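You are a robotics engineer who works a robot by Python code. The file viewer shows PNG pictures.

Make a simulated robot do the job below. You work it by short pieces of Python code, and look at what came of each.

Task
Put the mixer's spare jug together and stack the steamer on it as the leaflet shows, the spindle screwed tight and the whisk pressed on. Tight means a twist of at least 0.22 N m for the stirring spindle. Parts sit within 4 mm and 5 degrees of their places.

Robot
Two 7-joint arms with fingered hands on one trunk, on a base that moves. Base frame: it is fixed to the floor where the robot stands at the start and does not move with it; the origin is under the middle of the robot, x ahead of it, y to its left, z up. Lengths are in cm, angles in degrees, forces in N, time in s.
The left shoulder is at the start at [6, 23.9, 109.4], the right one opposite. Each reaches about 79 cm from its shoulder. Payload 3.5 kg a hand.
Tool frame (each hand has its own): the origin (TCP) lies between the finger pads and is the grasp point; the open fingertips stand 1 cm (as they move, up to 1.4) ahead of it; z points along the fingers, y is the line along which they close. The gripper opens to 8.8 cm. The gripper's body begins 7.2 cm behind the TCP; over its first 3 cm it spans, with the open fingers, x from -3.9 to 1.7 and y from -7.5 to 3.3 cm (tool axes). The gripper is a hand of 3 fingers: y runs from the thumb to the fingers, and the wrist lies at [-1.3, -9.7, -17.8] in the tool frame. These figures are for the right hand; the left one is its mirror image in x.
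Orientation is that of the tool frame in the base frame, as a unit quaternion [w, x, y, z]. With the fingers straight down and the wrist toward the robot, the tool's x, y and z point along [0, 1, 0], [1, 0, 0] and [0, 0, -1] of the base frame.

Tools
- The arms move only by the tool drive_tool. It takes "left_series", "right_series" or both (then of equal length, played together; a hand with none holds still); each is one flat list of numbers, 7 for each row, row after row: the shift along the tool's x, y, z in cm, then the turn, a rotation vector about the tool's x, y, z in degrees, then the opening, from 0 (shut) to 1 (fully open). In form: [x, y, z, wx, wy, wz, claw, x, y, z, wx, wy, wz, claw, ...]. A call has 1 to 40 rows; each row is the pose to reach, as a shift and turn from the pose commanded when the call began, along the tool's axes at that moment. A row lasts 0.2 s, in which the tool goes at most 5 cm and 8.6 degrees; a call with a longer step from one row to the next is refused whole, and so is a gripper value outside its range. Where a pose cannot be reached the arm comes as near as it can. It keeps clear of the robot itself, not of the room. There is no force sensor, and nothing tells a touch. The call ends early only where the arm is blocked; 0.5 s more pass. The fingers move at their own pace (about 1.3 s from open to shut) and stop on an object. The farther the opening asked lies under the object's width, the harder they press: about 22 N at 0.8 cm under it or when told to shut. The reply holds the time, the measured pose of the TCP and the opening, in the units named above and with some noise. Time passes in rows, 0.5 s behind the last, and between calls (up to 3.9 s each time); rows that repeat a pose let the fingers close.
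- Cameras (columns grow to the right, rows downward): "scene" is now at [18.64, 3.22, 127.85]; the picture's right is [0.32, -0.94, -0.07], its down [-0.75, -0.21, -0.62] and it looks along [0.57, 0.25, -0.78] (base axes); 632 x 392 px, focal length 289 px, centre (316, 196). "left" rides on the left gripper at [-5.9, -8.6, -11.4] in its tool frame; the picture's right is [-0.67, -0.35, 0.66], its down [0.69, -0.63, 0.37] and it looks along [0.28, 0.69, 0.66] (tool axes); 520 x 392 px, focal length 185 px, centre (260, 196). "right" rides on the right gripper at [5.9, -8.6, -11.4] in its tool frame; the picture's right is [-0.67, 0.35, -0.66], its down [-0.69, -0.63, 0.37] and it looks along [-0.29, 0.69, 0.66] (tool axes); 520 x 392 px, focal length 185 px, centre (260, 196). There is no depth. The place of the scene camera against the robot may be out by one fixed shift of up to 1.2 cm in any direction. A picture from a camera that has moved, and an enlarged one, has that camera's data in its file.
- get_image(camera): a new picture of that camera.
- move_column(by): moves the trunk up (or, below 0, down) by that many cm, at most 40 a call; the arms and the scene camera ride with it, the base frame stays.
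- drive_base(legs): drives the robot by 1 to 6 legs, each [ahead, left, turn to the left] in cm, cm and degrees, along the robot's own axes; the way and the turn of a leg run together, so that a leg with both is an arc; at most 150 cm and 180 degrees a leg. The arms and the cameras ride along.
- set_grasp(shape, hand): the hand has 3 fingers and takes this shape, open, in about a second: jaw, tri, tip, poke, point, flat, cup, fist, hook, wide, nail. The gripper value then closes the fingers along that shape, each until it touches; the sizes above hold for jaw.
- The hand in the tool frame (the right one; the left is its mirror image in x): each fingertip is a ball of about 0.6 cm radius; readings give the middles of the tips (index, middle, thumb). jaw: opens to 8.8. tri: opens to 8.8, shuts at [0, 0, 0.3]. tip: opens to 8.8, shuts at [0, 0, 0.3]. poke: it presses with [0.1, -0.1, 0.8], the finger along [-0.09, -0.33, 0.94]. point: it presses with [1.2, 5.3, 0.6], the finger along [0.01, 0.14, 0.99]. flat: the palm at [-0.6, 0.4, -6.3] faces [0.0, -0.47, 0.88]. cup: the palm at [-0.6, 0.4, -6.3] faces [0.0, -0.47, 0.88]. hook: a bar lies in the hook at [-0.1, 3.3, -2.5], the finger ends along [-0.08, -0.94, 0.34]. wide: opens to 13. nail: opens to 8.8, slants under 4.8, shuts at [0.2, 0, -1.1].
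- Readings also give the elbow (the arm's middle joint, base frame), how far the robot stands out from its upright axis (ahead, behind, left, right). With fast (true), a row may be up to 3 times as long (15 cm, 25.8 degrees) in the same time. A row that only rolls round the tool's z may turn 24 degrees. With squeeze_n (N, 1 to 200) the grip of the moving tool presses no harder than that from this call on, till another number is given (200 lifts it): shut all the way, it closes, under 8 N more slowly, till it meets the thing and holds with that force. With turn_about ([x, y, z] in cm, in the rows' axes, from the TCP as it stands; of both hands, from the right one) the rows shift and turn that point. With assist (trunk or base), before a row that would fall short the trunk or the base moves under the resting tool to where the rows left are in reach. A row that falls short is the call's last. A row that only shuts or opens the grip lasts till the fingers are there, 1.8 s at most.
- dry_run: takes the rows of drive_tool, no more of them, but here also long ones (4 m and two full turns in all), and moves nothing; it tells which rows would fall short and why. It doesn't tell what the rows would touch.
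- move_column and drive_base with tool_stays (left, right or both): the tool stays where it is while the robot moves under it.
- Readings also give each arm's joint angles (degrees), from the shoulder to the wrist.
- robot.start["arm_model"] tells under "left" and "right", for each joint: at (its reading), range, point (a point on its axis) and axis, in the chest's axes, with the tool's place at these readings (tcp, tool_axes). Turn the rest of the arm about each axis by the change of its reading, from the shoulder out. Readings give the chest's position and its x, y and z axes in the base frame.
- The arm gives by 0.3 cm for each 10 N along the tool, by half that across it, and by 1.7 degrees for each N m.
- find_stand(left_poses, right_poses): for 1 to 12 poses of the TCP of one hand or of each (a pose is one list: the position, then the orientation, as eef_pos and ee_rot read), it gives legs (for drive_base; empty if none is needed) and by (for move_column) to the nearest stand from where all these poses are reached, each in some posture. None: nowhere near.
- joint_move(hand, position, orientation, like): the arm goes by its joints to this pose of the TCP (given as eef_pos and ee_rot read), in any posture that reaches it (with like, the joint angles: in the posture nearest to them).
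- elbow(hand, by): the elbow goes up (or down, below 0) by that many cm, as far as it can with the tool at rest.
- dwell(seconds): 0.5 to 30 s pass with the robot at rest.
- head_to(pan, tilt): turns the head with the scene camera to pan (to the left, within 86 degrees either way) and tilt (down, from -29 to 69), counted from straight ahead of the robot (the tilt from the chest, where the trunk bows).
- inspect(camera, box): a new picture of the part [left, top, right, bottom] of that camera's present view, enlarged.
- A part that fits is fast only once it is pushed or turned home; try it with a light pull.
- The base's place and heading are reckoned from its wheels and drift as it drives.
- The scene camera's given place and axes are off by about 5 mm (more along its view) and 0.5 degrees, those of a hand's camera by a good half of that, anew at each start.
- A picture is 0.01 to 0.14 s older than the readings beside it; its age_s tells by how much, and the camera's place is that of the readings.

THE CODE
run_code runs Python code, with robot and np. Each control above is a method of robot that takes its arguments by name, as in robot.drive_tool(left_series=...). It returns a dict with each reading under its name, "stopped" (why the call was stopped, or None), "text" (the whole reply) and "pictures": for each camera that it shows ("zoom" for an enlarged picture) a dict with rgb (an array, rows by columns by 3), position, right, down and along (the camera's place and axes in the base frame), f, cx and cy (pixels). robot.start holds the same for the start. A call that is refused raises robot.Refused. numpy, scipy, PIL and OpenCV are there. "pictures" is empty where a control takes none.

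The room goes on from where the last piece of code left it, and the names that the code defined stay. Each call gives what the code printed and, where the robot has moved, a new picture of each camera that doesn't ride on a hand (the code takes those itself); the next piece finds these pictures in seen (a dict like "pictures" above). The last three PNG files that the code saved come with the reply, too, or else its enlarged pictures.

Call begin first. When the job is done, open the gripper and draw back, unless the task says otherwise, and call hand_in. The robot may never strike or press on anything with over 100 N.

Request:
begin()

```text
The code runs in /workdir/runs/start0.
clock: 0.0
left_eef_pos: [33.23, 45.09, 103.7]
left_ee_rot: [0.0, 0.707, 0.707, 0.001]
left_finger_gap: 8.75
left_shape: jaw
left_fingertips: [[-0.54, 4.92, 0.14], [0.92, 5.05, 0.29], [0.06, -5.01, 0.18]]
left_joint angles: [-36.7, 76.7, 75.9, 128.1, 122.2, -96.5, 49.1]
left_elbow: [-1.75, 53.06, 108.76]
right_eef_pos: [42.9, -32.59, 104.79]
right_ee_rot: [-0.001, 0.707, 0.707, 0.0]
right_finger_gap: 8.77
right_shape: jaw
right_fingertips: [[0.46, 4.94, 0.19], [-0.91, 4.96, 0.31], [-0.03, -5.12, 0.06]]
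right_joint angles: [77.0, 113.9, -46.0, 132.7, -110.7, 76.8, -152.0]
right_elbow: [10.59, -51.64, 120.64]
trunk travel left (down, up): [-17.5, 28.0]
robot x, y, heading: [0.16, -0.31, 0.1]
stands out: [49.3, 23.0, 59.6, 59.3]
chest position: [3.34, 0.05, 109.43]
chest axes: [[0.9784, -0.0001, -0.2066], [0.0, 1.0, -0.0003], [0.2066, 0.0003, 0.9784]]
head pan, tilt: [19.2, 40.2]
at 0 s; pictures: scene
```

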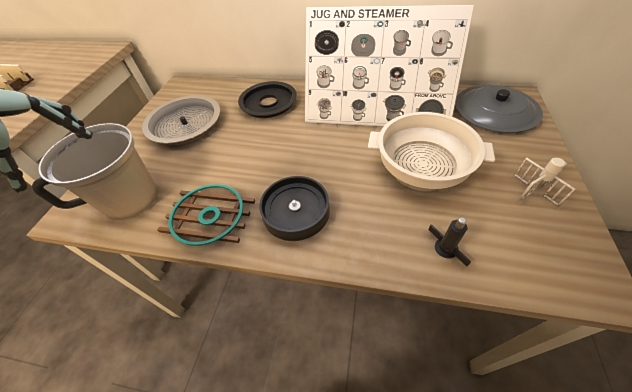

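```python
from PIL import Image
import json
print(robot.start.keys())
print(robot.start['text'])
print(json.dumps(robot.start['arm_model'],default=str))
r=robot.inspect(camera='scene',box=[300,0,480,130])
p=r['pictures']['zoom']; print({k:v for k,v in p.items() if k!='rgb'}, p['rgb'].shape)
```

```text
dict_keys(['stopped', 'text', 'clock', 'left_eef_pos', 'left_ee_rot', 'left_finger_gap', 'left_shape', 'left_fingertips', 'left_joint angles', 'left_elbow', 'right_eef_pos', 'right_ee_rot', 'right_finger_gap', 'right_shape', 'right_fingertips', 'right_joint angles', 'right_elbow', 'trunk travel left (down, up)', 'robot x, y, heading', 'stands out', 'chest position', 'chest axes', 'head pan, tilt', 'pictures', 'arm_model'])
clock: 0.0
left_eef_pos: [33.23, 45.09, 103.7]
left_ee_rot: [0.0, 0.707, 0.707, 0.001]
left_finger_gap: 8.75
left_shape: jaw
left_fingertips: [[-0.54, 4.92, 0.14], [0.92, 5.05, 0.29], [0.06, -5.01, 0.18]]
left_joint angles: [-36.7, 76.7, 75.9, 128.1, 122.2, -96.5, 49.1]
left_elbow: [-1.75, 53.06, 108.76]
right_eef_pos: [42.9, -32.59, 104.79]
right_ee_rot: [-0.001, 0.707, 0.707, 0.0]
right_finger_gap: 8.77
right_shape: jaw
right_fingertips: [[0.46, 4.94, 0.19], [-0.91, 4.96, 0.31], [-0.03, -5.12, 0.06]]
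right_joint angles: [77.0, 113.9, -46.0, 132.7, -110.7, 76.8, -152.0]
right_elbow: [10.59, -51.64, 120.64]
trunk travel left (down, up): [-17.5, 28.0]
robot x, y, heading: [0.16, -0.31, 0.1]
stands out: [49.3, 23.0, 59.6, 59.3]
chest position: [3.34, 0.05, 109.43]
chest axes: [[0.9784, -0.0001, -0.2066], [0.0, 1.0, -0.0003], [0.2066, 0.0003, 0.9784]]
head pan, tilt: [19.2, 40.2]
{"left": {"at": [-36.74, 76.7, 75.87, 128.14, 122.15, -96.52, 49.08], "range": [[-66.0, 170.0], [-23.0, 147.0], [-147.0, 147.0], [2.0, 144.0], [-164.0, 164.0], [-164.0, 164.0], [-172.0, 172.0]], "point": [[3.78, 17.27, 0.09], [2.59, 23.89, 0.47], [-0.15, 32.41, -0.74], [-4.54, 53.21, -1.69], [2.72, 52.85, 4.57], [16.98, 46.34, 16.07], [21.13, 46.34, 12.46]], "axis": [[0.0006, -0.9553, -0.2958], [0.8024, 0.177, -0.5699], [0.3032, -0.9434, 0.134], [0.6527, 0.1032, -0.7506], [-0.7334, 0.3348, -0.5917], [-0.807, -0.5668, -0.1658], [-0.7545, 0.0, 0.6563]], "slides": [false, false, false, false, false, false, false], "tcp": [30.15, 45.08, 0.69], "tool_axes": [[0.0004, 1.0, 0.0005], [0.9782, -0.0005, 0.2077], [0.2077, 0.0004, -0.9782]]}, "right": {"at": [76.99, 113.94, -45.97, 132.69, -110.74, 76.77, -152.01], "range": [[-66.0, 170.0], [-23.0, 147.0], [-147.0, 147.0], [2.0, 144.0], [-164.0, 164.0], [-164.0, 164.0], [-172.0, 172.0]], "point": [[3.78, -17.33, 0.08], [5.72, -23.62, 1.56], [4.68, -32.12, 4.43], [4.72, -51.75, 12.64], [12.58, -47.29, 15.86], [26.26, -33.86, 19.09], [30.4, -33.86, 15.48]], "axis": [[-0.0005, -0.9554, 0.2952], [-0.2235, -0.2877, -0.9313], [-0.115, -0.941, 0.3183], [-0.512, 0.3307, 0.7927], [0.7037, 0.6907, 0.1664], [0.1102, 0.7648, -0.6348], [0.7543, 0.0004, -0.6566]], "slides": [false, false, false, false, false, false, false], "tcp": [39.42, -32.58, 3.7], "tool_axes": [[-0.0003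, 1.0, 0.0002], [0.9783, 0.0003, 0.2073], [0.2073, 0.0003, -0.9783]]}}
{'position': array([ 18.64,   3.22, 127.85]), 'right': array([ 0.3216, -0.9445, -0.0676]), 'down': array([-0.7543, -0.2124, -0.6213]), 'along': array([ 0.5724,  0.2508, -0.7807]), 'f': 871.0, 'cx': 92.9, 'cy': 591.0, 'age_s': 0.037} (392, 632, 3)
at 0 s; pictures: 002_zoom.png
```

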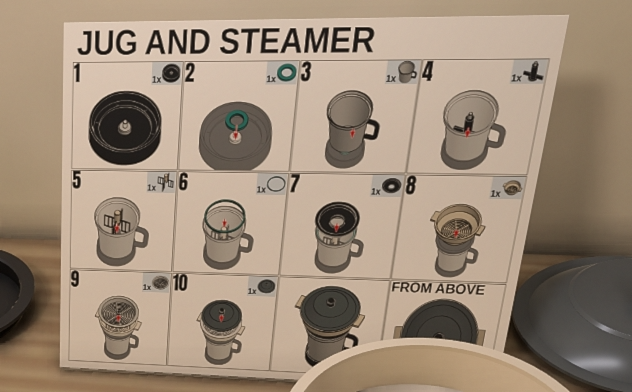

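```python
def zoom(cam,box,name=None,scale=1):
    r=robot.inspect(camera=cam,box=list(box))
    p=r['pictures']['zoom']
    if name:
        im=Image.fromarray(p['rgb'])
        if scale!=1: im=im.resize((int(im.width*scale),int(im.height*scale)),Image.LANCZOS)
        im.save(name)
    return p
zoom('scene',[304,18,392,60],'a.png',2)
zoom('scene',[382,18,474,60],'b.png',2)
zoom('scene',[304,54,392,94],'c.png',2)
```

```text
at 0 s; pictures: a.png, b.png, c.png
```

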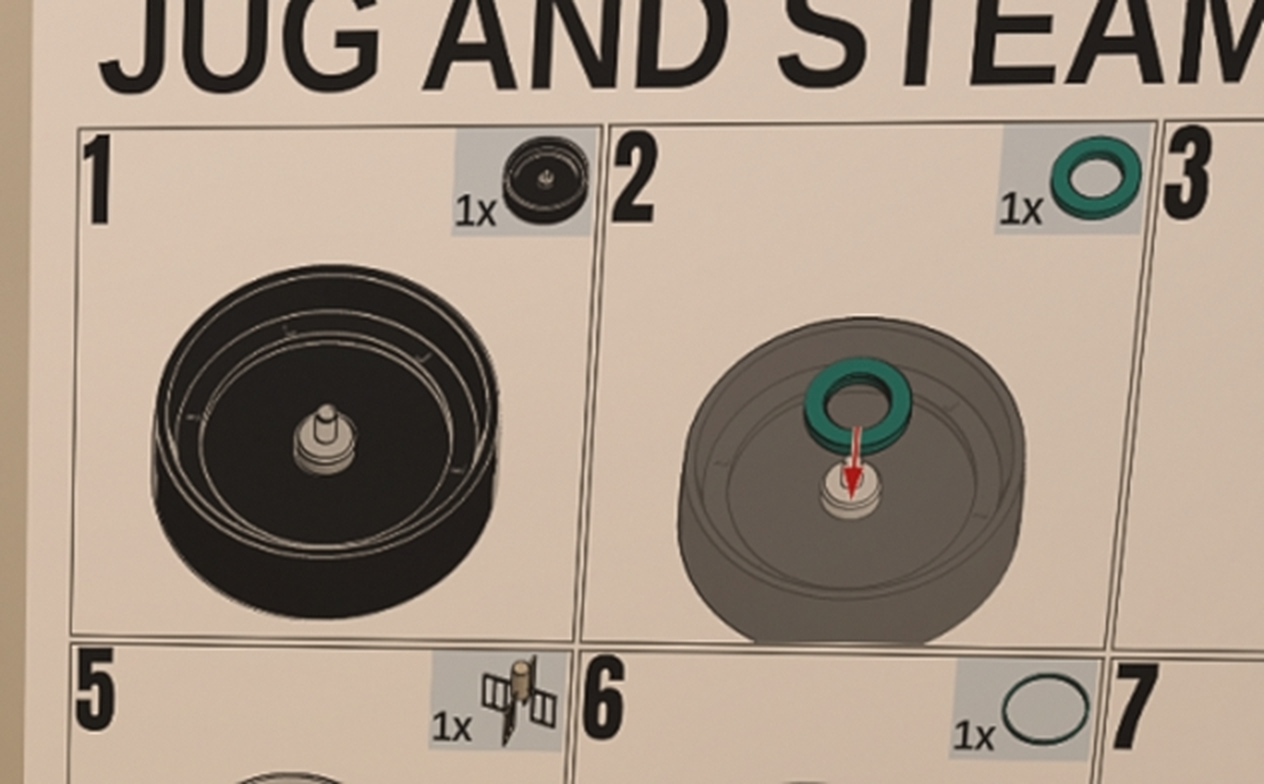

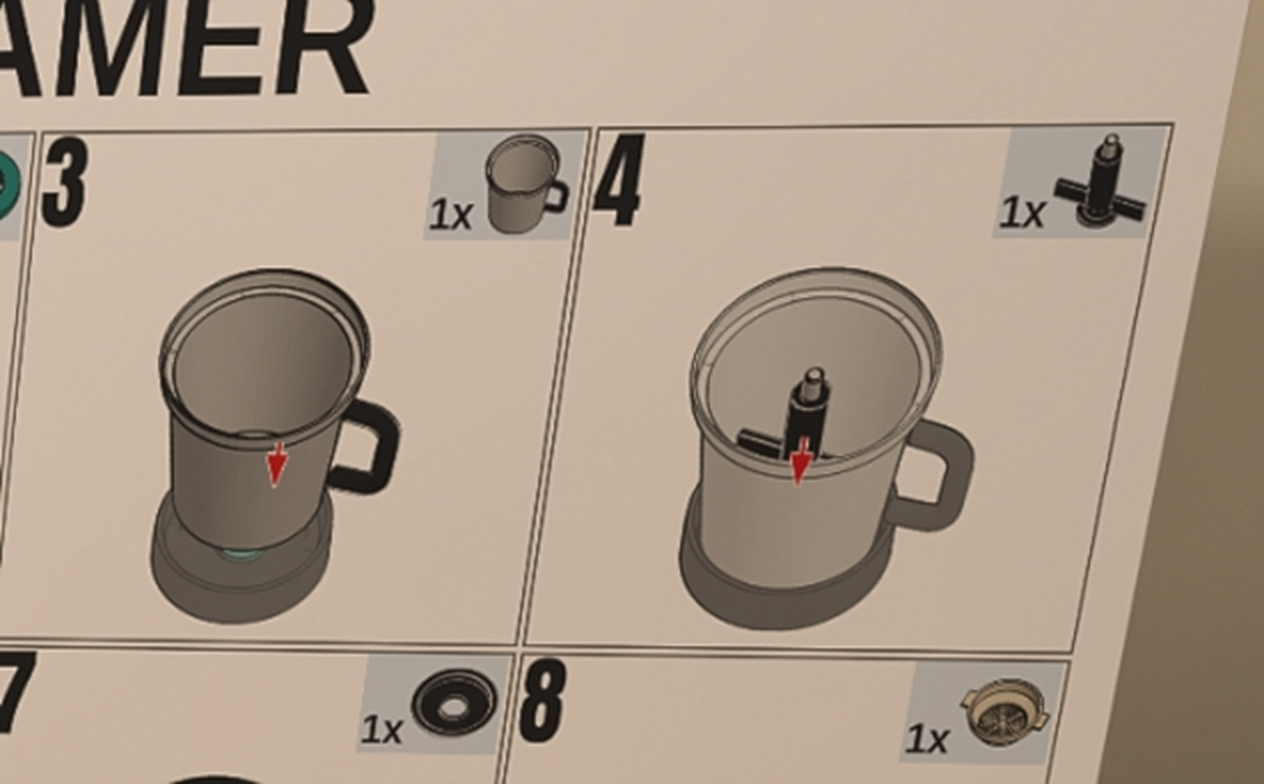

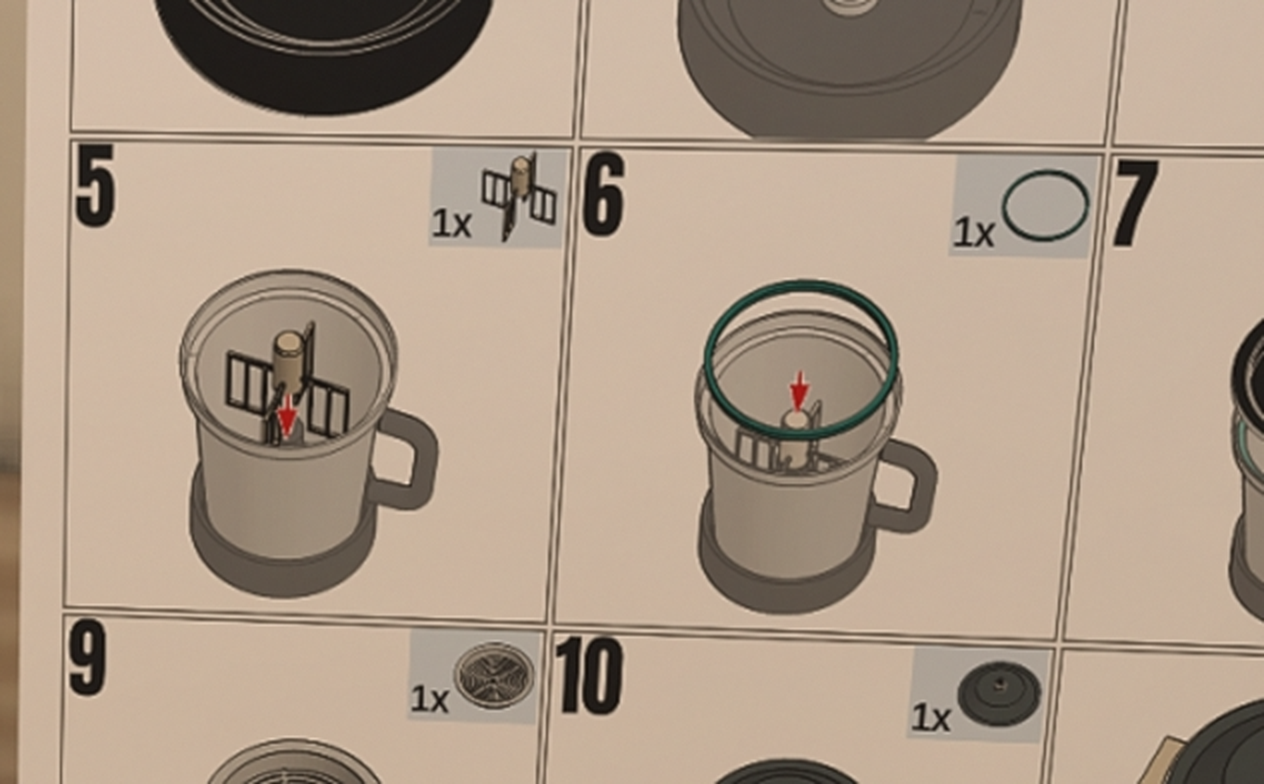

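```python
zoom('scene',[378,54,466,94],'a.png',2)
zoom('scene',[302,86,390,126],'b.png',2)
zoom('scene',[374,86,462,126],'c.png',2)
```

```text
at 0 s; pictures: a.png, b.png, c.png
```

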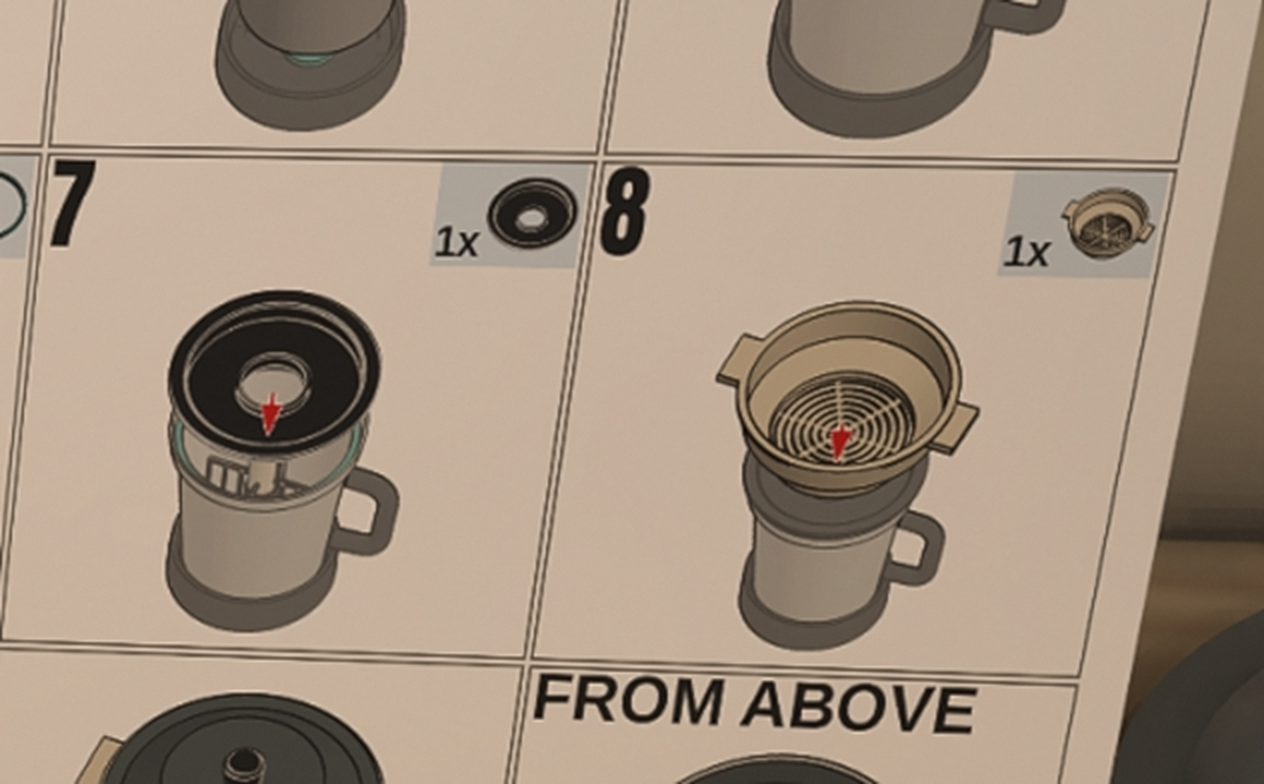

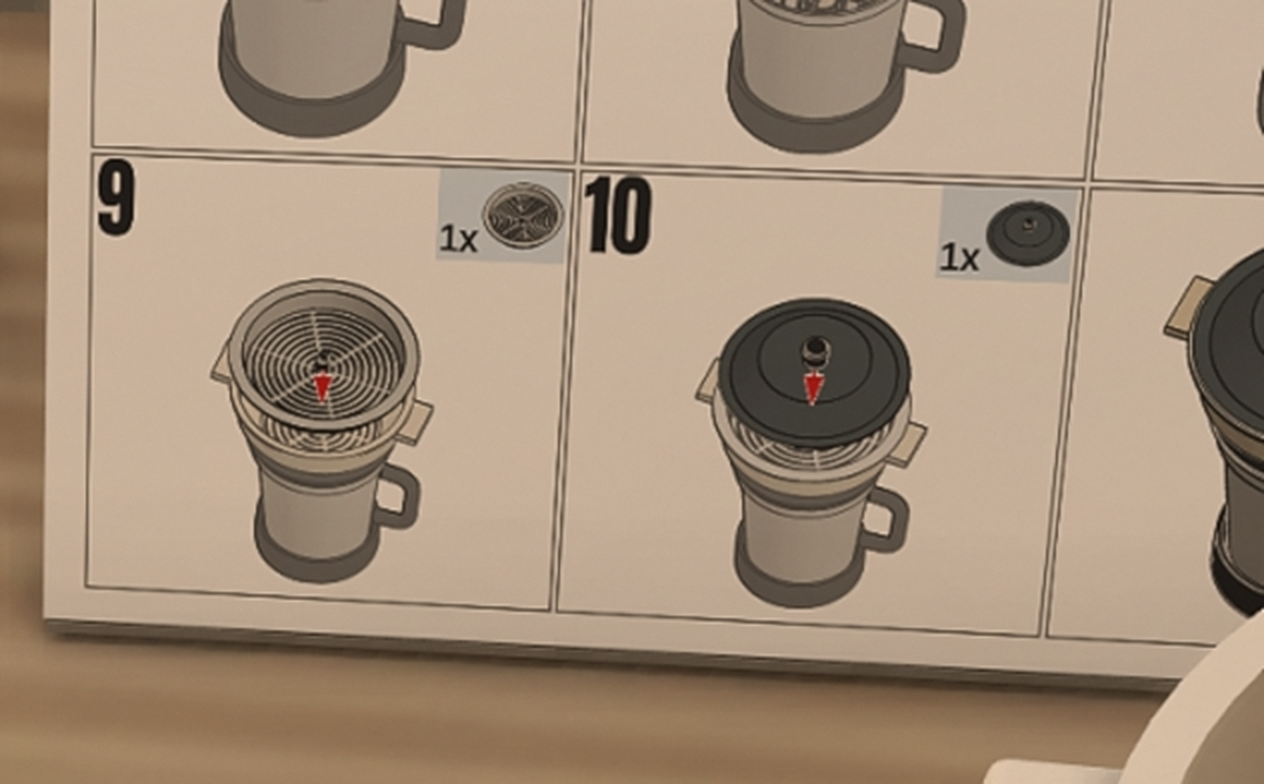

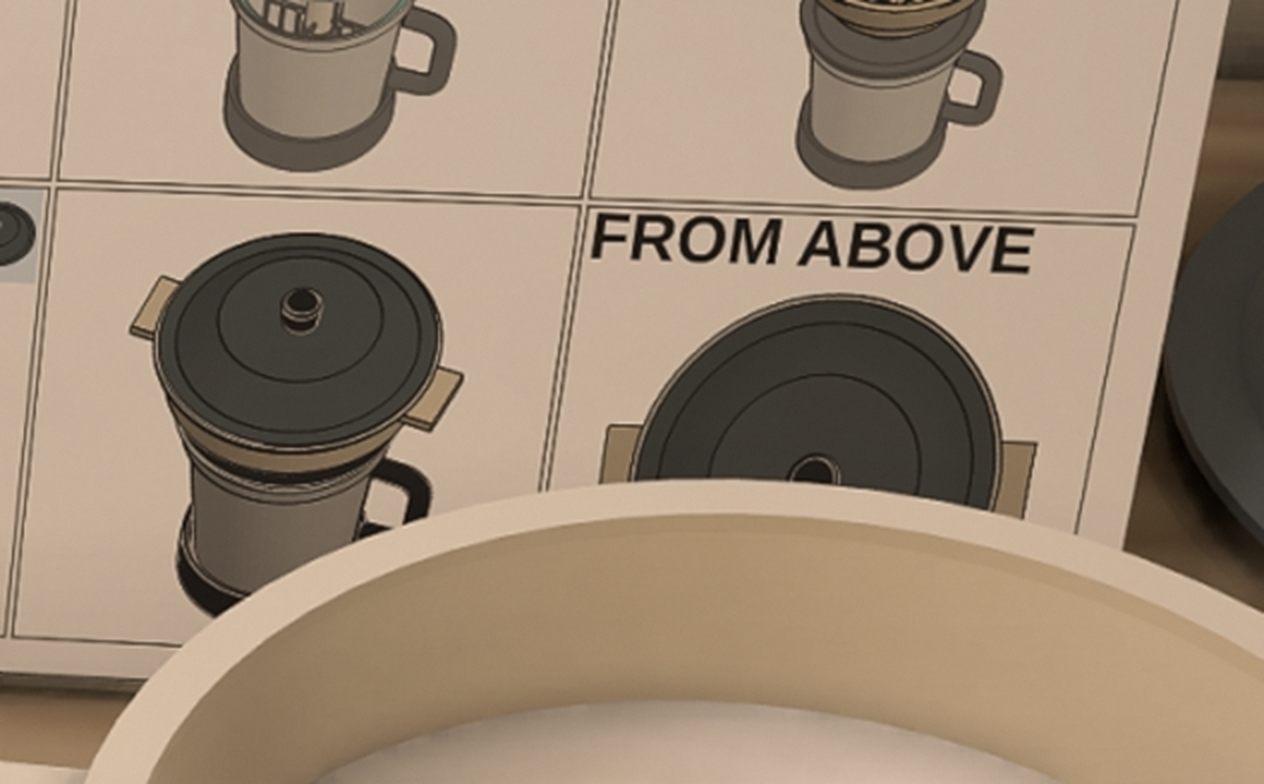

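```python
zoom('scene',[150,160,340,260],'a.png',2)
zoom('scene',[20,110,190,230],'b.png',2)
zoom('scene',[410,140,600,280],'c.png',2)
```

```text
at 0 s; pictures: a.png, b.png, c.png
```

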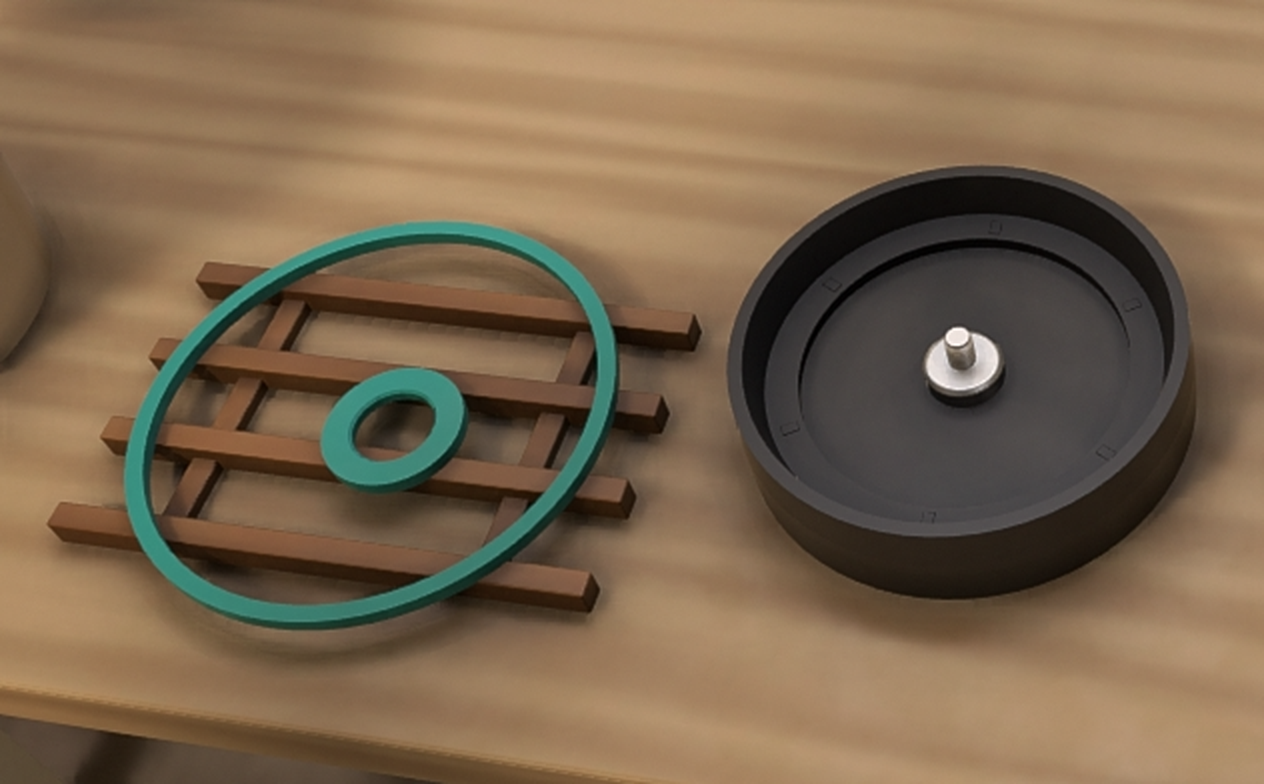

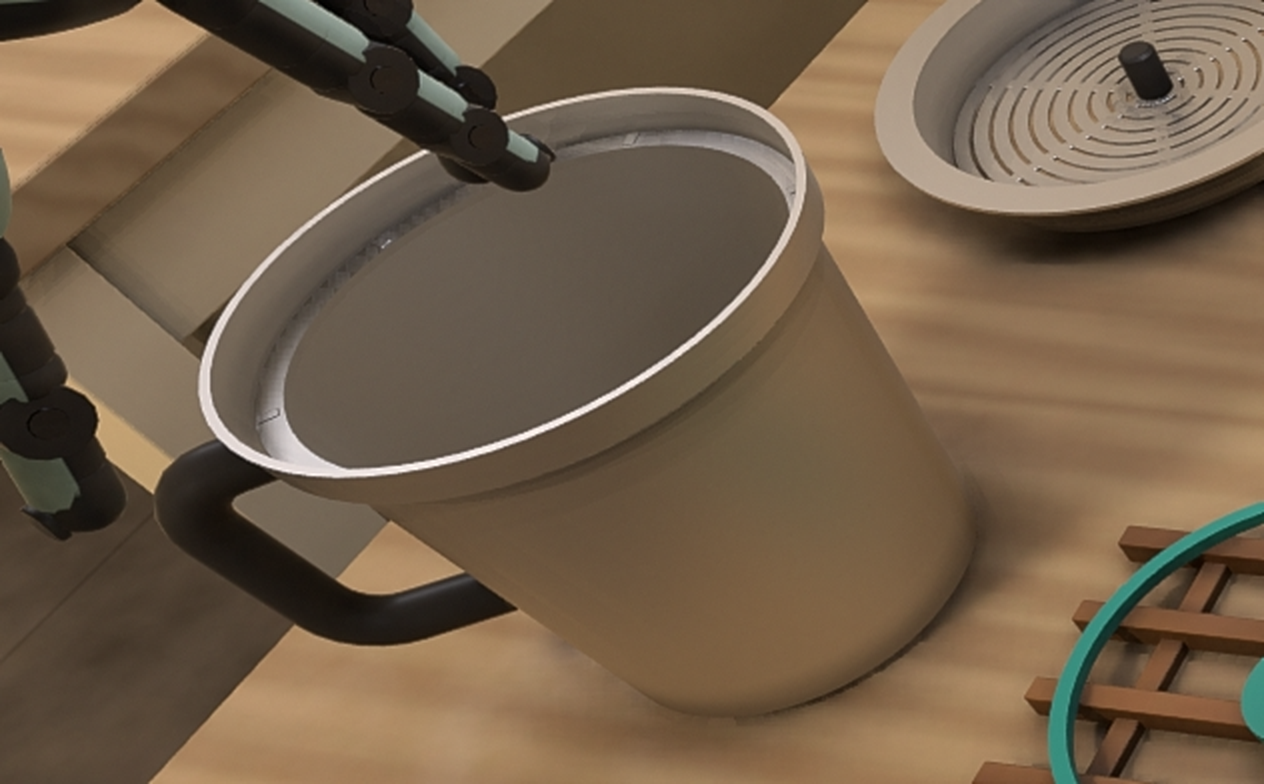

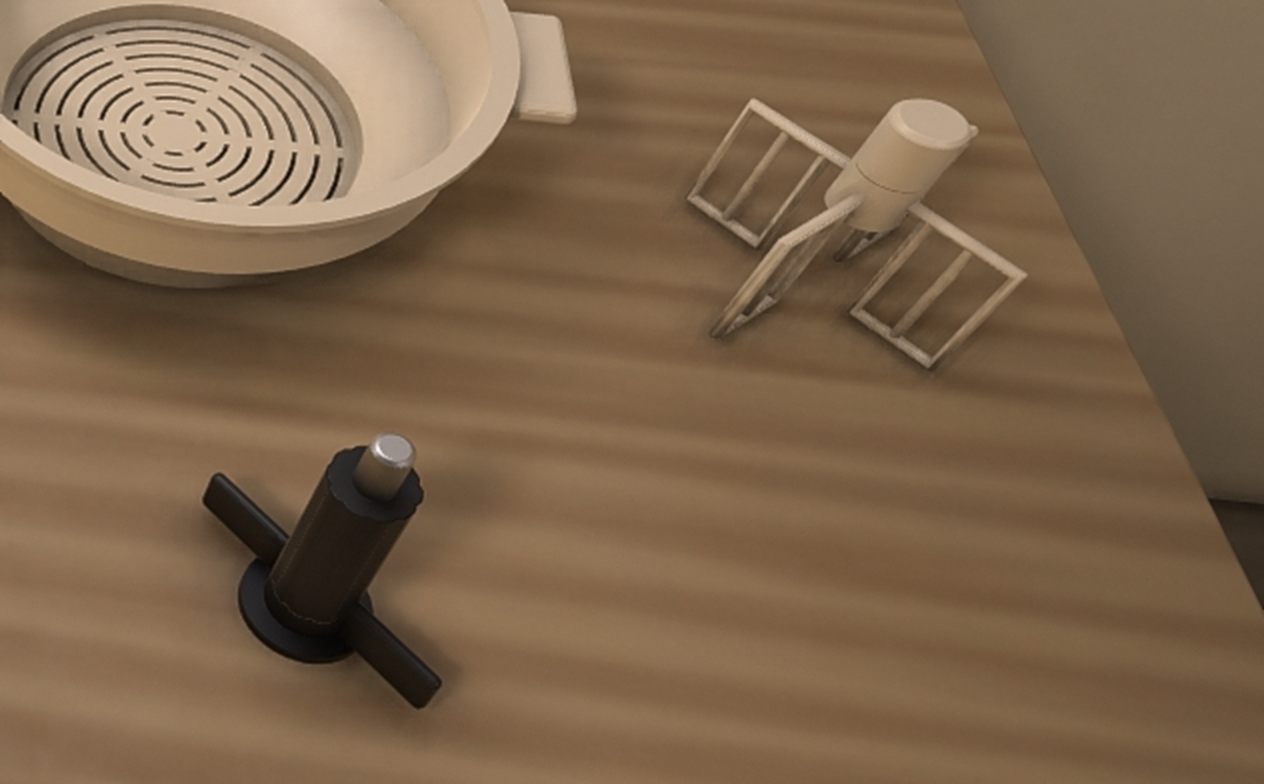

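```python
zoom('scene',[135,70,305,155],'a.png',2)
zoom('scene',[360,75,555,200],'b.png',2)
zoom('scene',[250,168,340,248],'c.png',2)
```

```text
at 0 s; pictures: a.png, b.png, c.png
```

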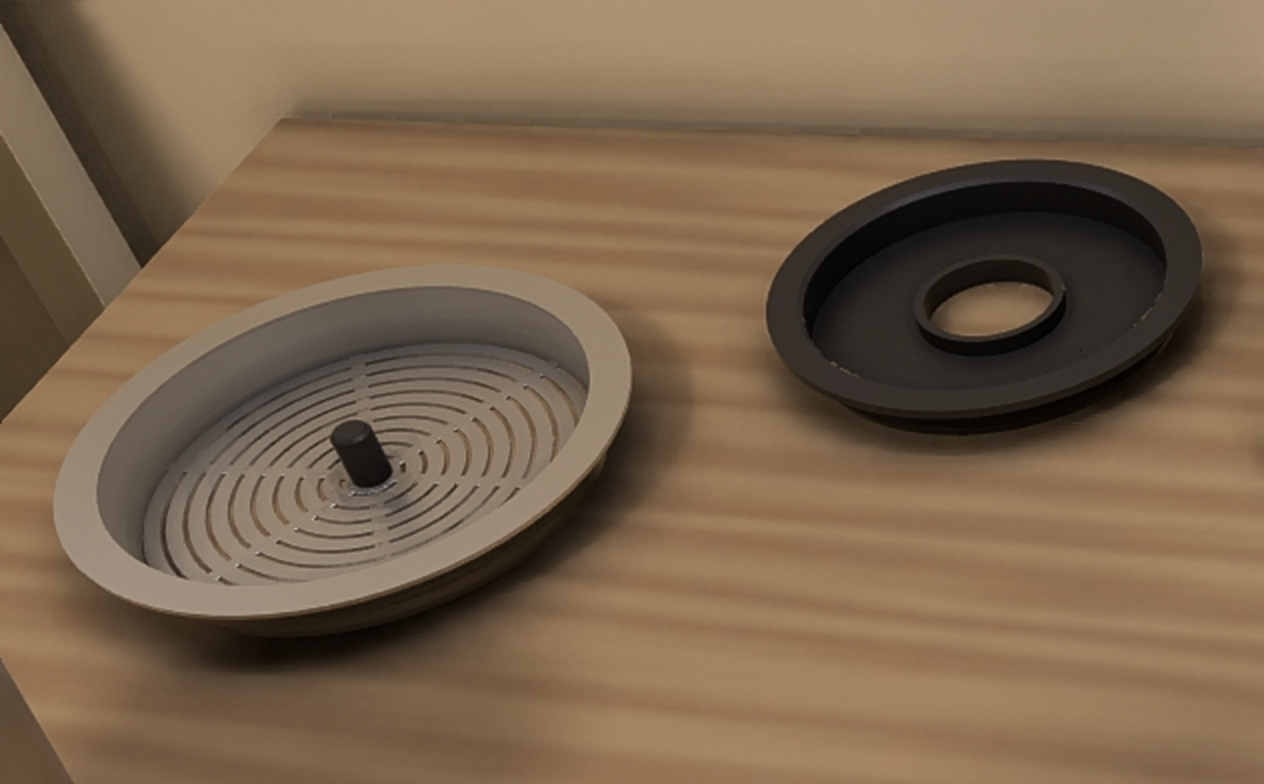

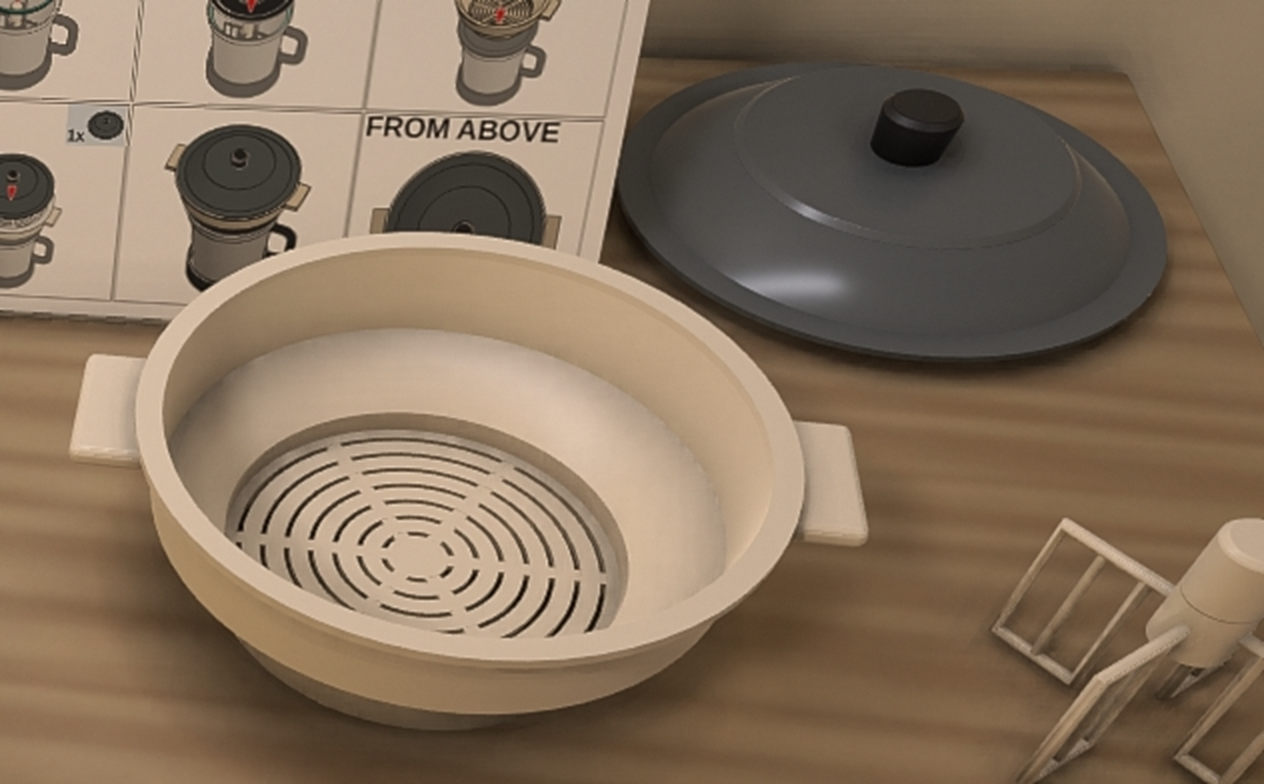

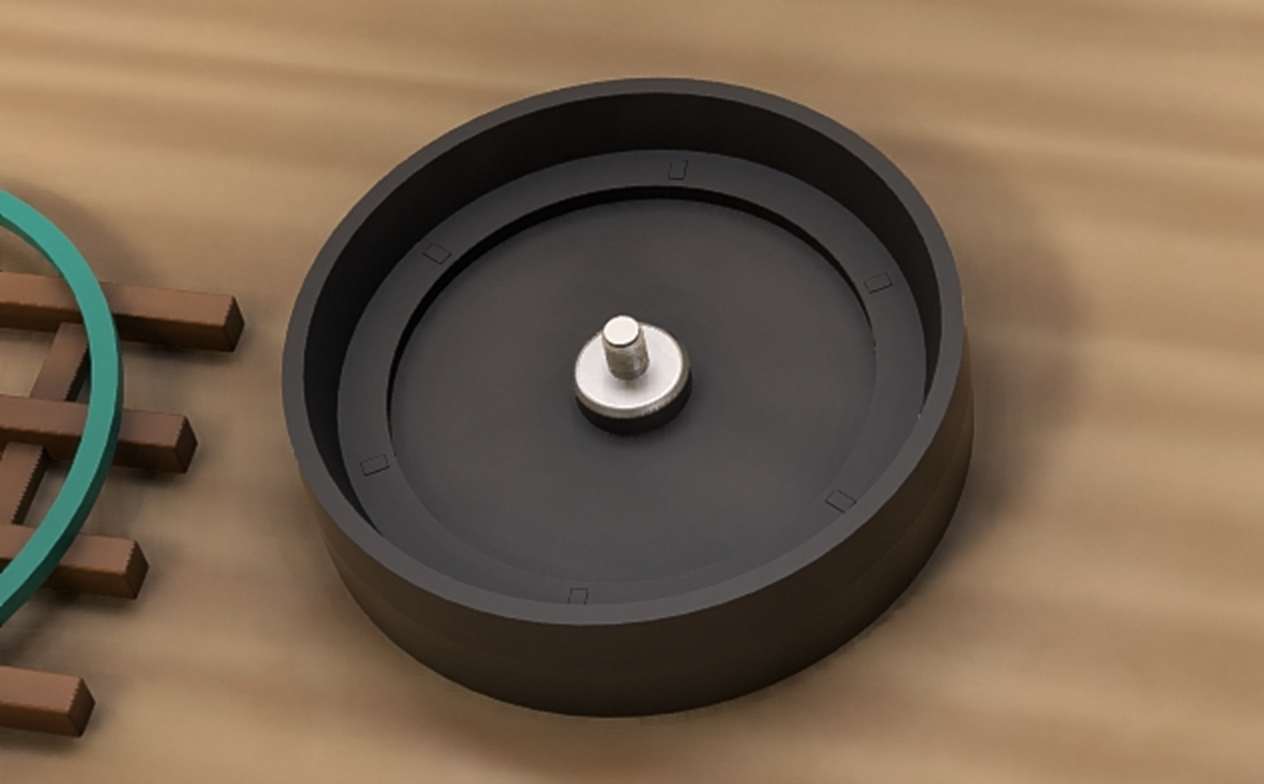

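```python
import time, cv2
from scipy.spatial.transform import Rotation as Rot
from scipy.optimize import least_squares
np.set_printoptions(precision=2,suppress=True,linewidth=160)
def ray(p,u,v):
    d=np.array(p['along'])+np.array(p['right'])*(u-p['cx'])/p['f']+np.array(p['down'])*(v-p['cy'])/p['f']
    return np.array(p['position'],float), d/np.linalg.norm(d)
def onz(p,u,v,z):
    o,d=ray(p,u,v); return o+d*(z-o[2])/d[2]
def proj(p,X):
    X=np.asarray(X,float); d=X-np.array(p['position'])
    w=d@np.array(p['along'])
    return np.stack([p['cx']+p['f']*(d@np.array(p['right']))/w, p['cy']+p['f']*(d@np.array(p['down']))/w],-1)
def tri(obs):
    A=np.zeros((3,3));b=np.zeros(3);R=[]
    for p,u,v in obs:
        o,d=ray(p,u,v); M=np.eye(3)-np.outer(d,d); A+=M; b+=M@o; R.append((o,M))
    X=np.linalg.solve(A,b)
    return X,[round(float(np.linalg.norm(M@(X-o))),2) for o,M in R]
def scaled(p,s):
    q=dict(p); im=Image.fromarray(p['rgb']); im=im.resize((int(im.width*s),int(im.height*s)),Image.LANCZOS)
    q['rgb']=np.array(im); q['f']=p['f']*s; q['cx']=(p['cx']+.5)*s-.5; q['cy']=(p['cy']+.5)*s-.5
    return q
def save(p,name): Image.fromarray(p['rgb'] if isinstance(p,dict) else p).save(name)
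def img(cam,name=None,s=1):
    r=robot.get_image(camera=cam); p=r['pictures'][cam]
    if s!=1: p=scaled(p,s)
    if name: save(p,name)
    return p
def zoom(cam,box,name=None,s=1):
    r=robot.inspect(camera=cam,box=[int(b) for b in box]); p=r['pictures']['zoom']
    if s!=1: p=scaled(p,s)
    if name: save(p,name)
    return p
r=robot.get_image(camera='left'); print(r['text']); print(r.keys())
S0=img('scene','a.png',2); L0=img('left','b.png',2); R0=img('right','c.png',2)
for p in (S0,L0,R0): print({k:v for k,v in p.items() if k!='rgb'})
```

```text
taken
dict_keys(['stopped', 'text', 'taken', 'pictures'])
{'position': array([ 18.64,   3.22, 127.85]), 'right': array([ 0.32, -0.94, -0.07]), 'down': array([-0.75, -0.21, -0.62]), 'along': array([ 0.57,  0.25, -0.78]), 'f': 577.8, 'cx': 632.5, 'cy': 392.5, 'age_s': 0.037}
{'position': array([ 24.67,  39.28, 115.19]), 'right': array([-0.35, -0.67, -0.65]), 'down': array([-0.63,  0.69, -0.37]), 'along': array([ 0.69,  0.28, -0.66]), 'f': 369.6, 'cx': 520.5, 'cy': 392.5, 'age_s': 0.036}
{'position': array([ 34.38, -26.77, 116.21]), 'right': array([ 0.35, -0.67,  0.66]), 'down': array([-0.63, -0.69, -0.36]), 'along': array([ 0.69, -0.29, -0.66]), 'f': 369.6, 'cx': 520.5, 'cy': 392.5, 'age_s': 0.03}
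at 0 s; pictures: a.png, b.png, c.png
```

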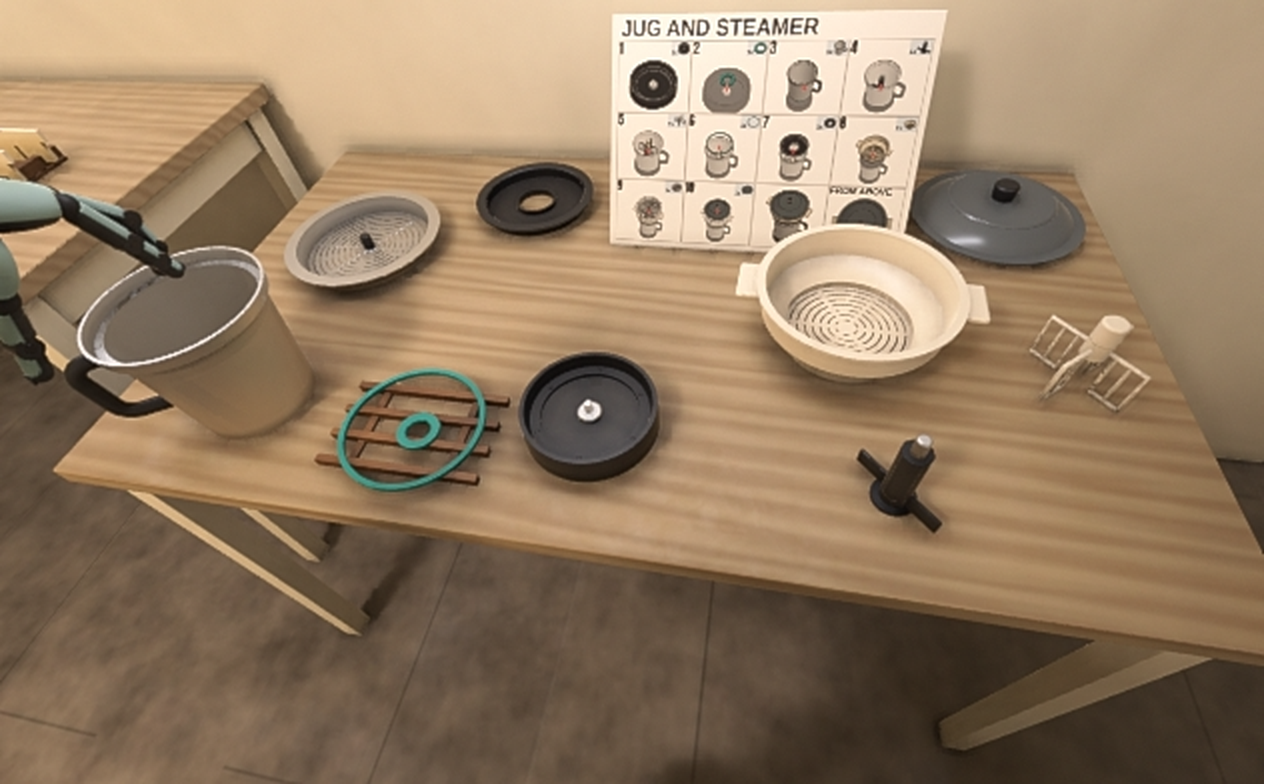

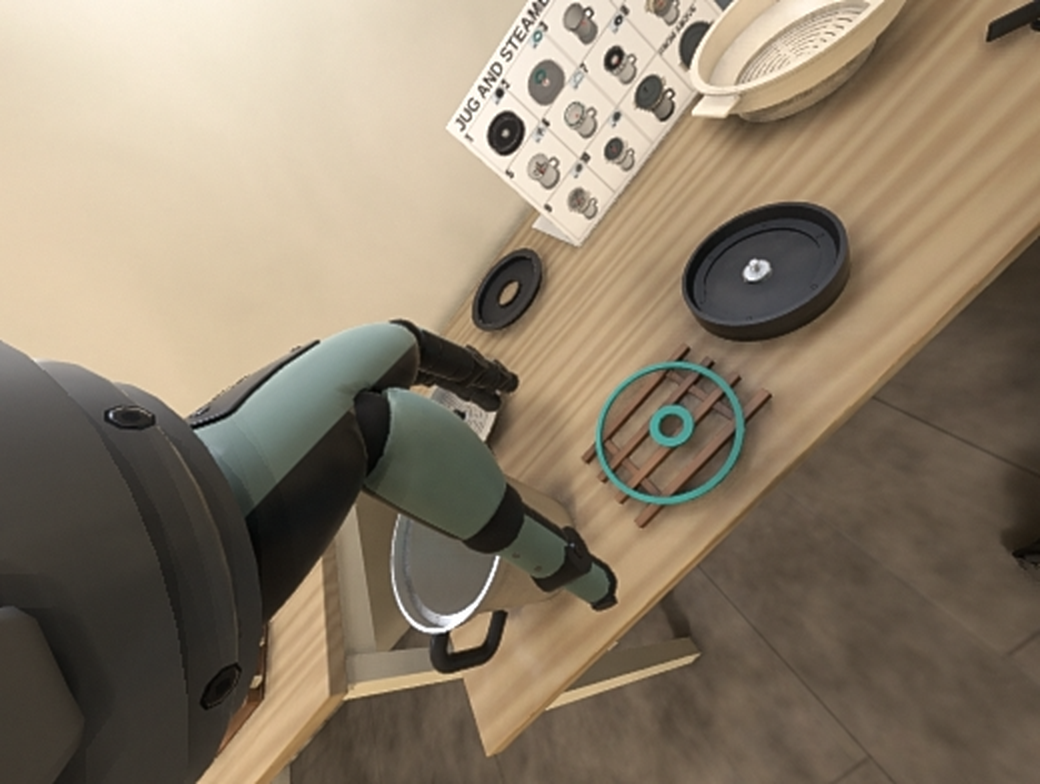

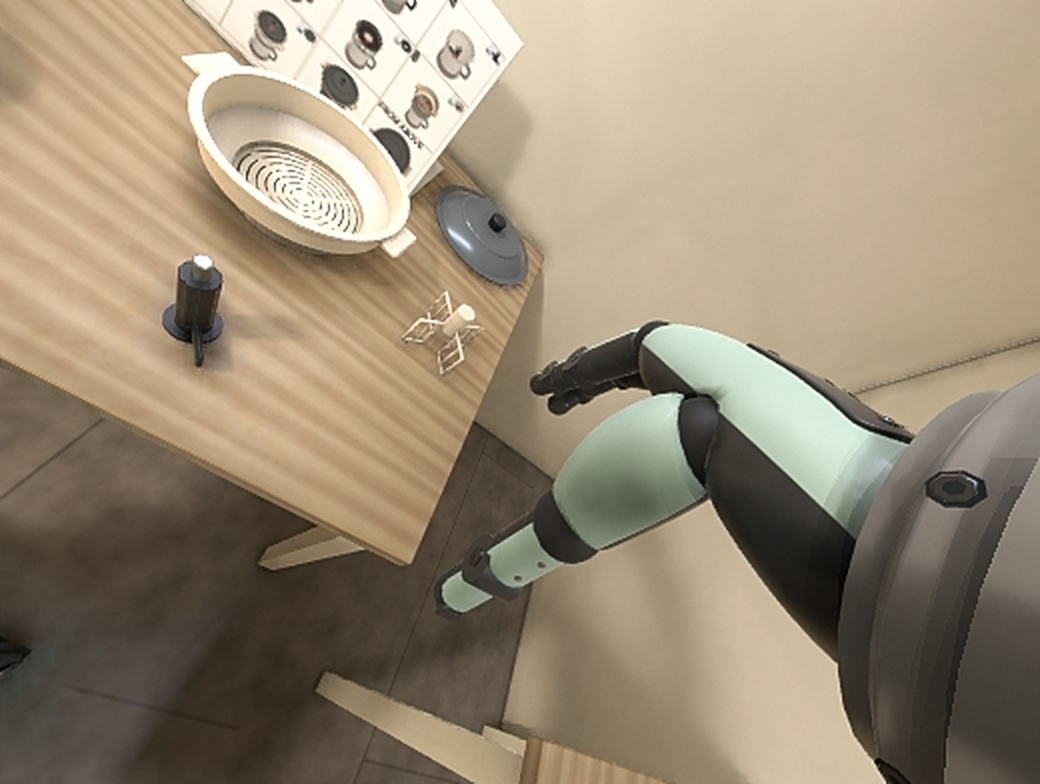

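```python
print('pin top',tri([(S0,588,403),(L0,753,263)]))
print('small seal',tri([(S0,418,430),(L0,671,425)]))
print('table corner near left',tri([(S0,55,468),(L0,487,754)]))
print('table corner far right',tri([(S0,1074,173),(R0,544,257)]))
print('spindle top',tri([(S0,924,441),(R0,203,263)]))
print('whisk top',tri([(S0,1116,324),(R0,467,312)]))
print('cover knob',tri([(S0,1007,184),(R0,499,219)]))
print('lid hole',tri([(S0,536,202),(L0,508,292)]))
print('dish L handle',tri([(S0,738,294),(R0,182,58),(L0,693,113)]))
print('leaflet TL',tri([(S0,613,15),(L0,447,127)]),tri([(S0,947,10),(R0,523,44)]),tri([(S0,611,243),(L0,579,243)]))
```

```text
pin top (array([53.09, 23.91, 76.84]), [0.14, 0.14])
small seal (array([45.49, 42.26, 74.98]), [0.01, 0.01])
table corner near left (array([29.42, 84.37, 72.58]), [0.18, 0.18])
table corner far right (array([124.11, -34.06,  70.51]), [0.36, 0.36])
spindle top (array([54.18, -9.84, 81.45]), [0.32, 0.32])
whisk top (array([ 76.49, -28.87,  80.03]), [0.29, 0.29])
cover knob (array([108.35, -21.06,  76.27]), [0.38, 0.38])
lid hole (array([91.05, 48.38, 74.49]), [0.07, 0.07])
dish L handle (array([73.32, 11.7 , 79.45]), [0.85, 1.25, 2.08])
leaflet TL (array([97.97, 34.86, 99.44]), [0.38, 0.38]) (array([110.39,  -5.79,  97.83]), [0.12, 0.12]) (array([83.97, 32.7 , 74.38]), [0.07, 0.07])
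at 0 s; pictures: none, as the robot has not moved
```

```python
for nm,(u,v) in dict(nl=(55,468),nr=(1263,650),fl=(346,151),fr=(1074,173),rr=(1263,552)).items(): print(nm,onz(S0,u,v,73))
def topdown(p,z,x0,x1,y0,y1,res=0.12,grid=10):
    xs=np.arange(x1,x0,-res); ys=np.arange(y1,y0,-res)
    X,Y=np.meshgrid(xs,ys,indexing='ij'); P=np.stack([X,Y,np.full_like(X,z)],-1)
    uv=proj(p,P).astype(np.float32)
    w=(P-np.array(p['position']))@np.array(p['along']); uv[w<=0]=-1e4
    im=cv2.remap(p['rgb'],uv[...,0],uv[...,1],cv2.INTER_CUBIC).copy()
    if grid:
        ov=im.copy()
        for gx in np.arange(np.ceil(x0/grid)*grid,x1,grid):
            r=int(round((x1-gx)/res)); cv2.line(ov,(0,r),(im.shape[1],r),(255,255,0),1); cv2.putText(im,'%g'%gx,(2,r-2),0,0.45,(255,0,0),1);cv2.putText(ov,'%g'%gx,(2,r-2),0,0.45,(255,0,0),1)
        for gy in np.arange(np.ceil(y0/grid)*grid,y1,grid):
            c=int(round((y1-gy)/res)); cv2.line(ov,(c,0),(c,im.shape[0]),(255,255,0),1); cv2.putText(im,'%g'%gy,(c+2,12),0,0.45,(255,0,0),1);cv2.putText(ov,'%g'%gy,(c+2,12),0,0.45,(255,0,0),1)
        im=cv2.addWeighted(im,0.6,ov,0.4,0)
    return im
save(topdown(S0,73,10,130,-50,100,0.14),'a.png')
def q2R(q): return Rot.from_quat([q[1],q[2],q[3],q[0]]).as_matrix()
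def R2q(R):
    q=Rot.from_matrix(R).as_quat(); return [float(q[3]),float(q[0]),float(q[1]),float(q[2])]
RD=np.array([[0,1,0],[1,0,0],[0,0,-1.]]).T
def Rz(a): return Rot.from_euler('z',a,degrees=True).as_matrix()
def Rx(a): return Rot.from_euler('x',a,degrees=True).as_matrix()
def Ry(a): return Rot.from_euler('y',a,degrees=True).as_matrix()
def down(yaw=0,pitch=0,roll=0):
    # yaw about vertical; pitch about tool x; roll about tool y
    return Rz(yaw)@RD@Rx(pitch)@Ry(roll)
r=robot.dry_run(right_series=[0,0,5,0,0,0,1]); print(r)
```

```text
nl [29.16 83.81 73.  ]
nr [ 47.11 -39.18  73.  ]
fl [100.57  94.12  73.  ]
fr [120.25 -32.67  73.  ]
rr [ 56.87 -41.61  73.  ]
{'stopped': None, 'text': 'every row is in reach\nright fingertips at the last pose, as now bent (base frame): [[47.7, -32.1, 99.7], [47.8, -33.5, 99.6], [37.8, -32.6, 99.8]]', 'every row is in reach': '', 'right fingertips at the last pose, as now bent (base frame)': [[47.7, -32.1, 99.7], [47.8, -33.5, 99.6], [37.8, -32.6, 99.8]], 'pictures': {}}
at 0 s; pictures: scene, a.png
```

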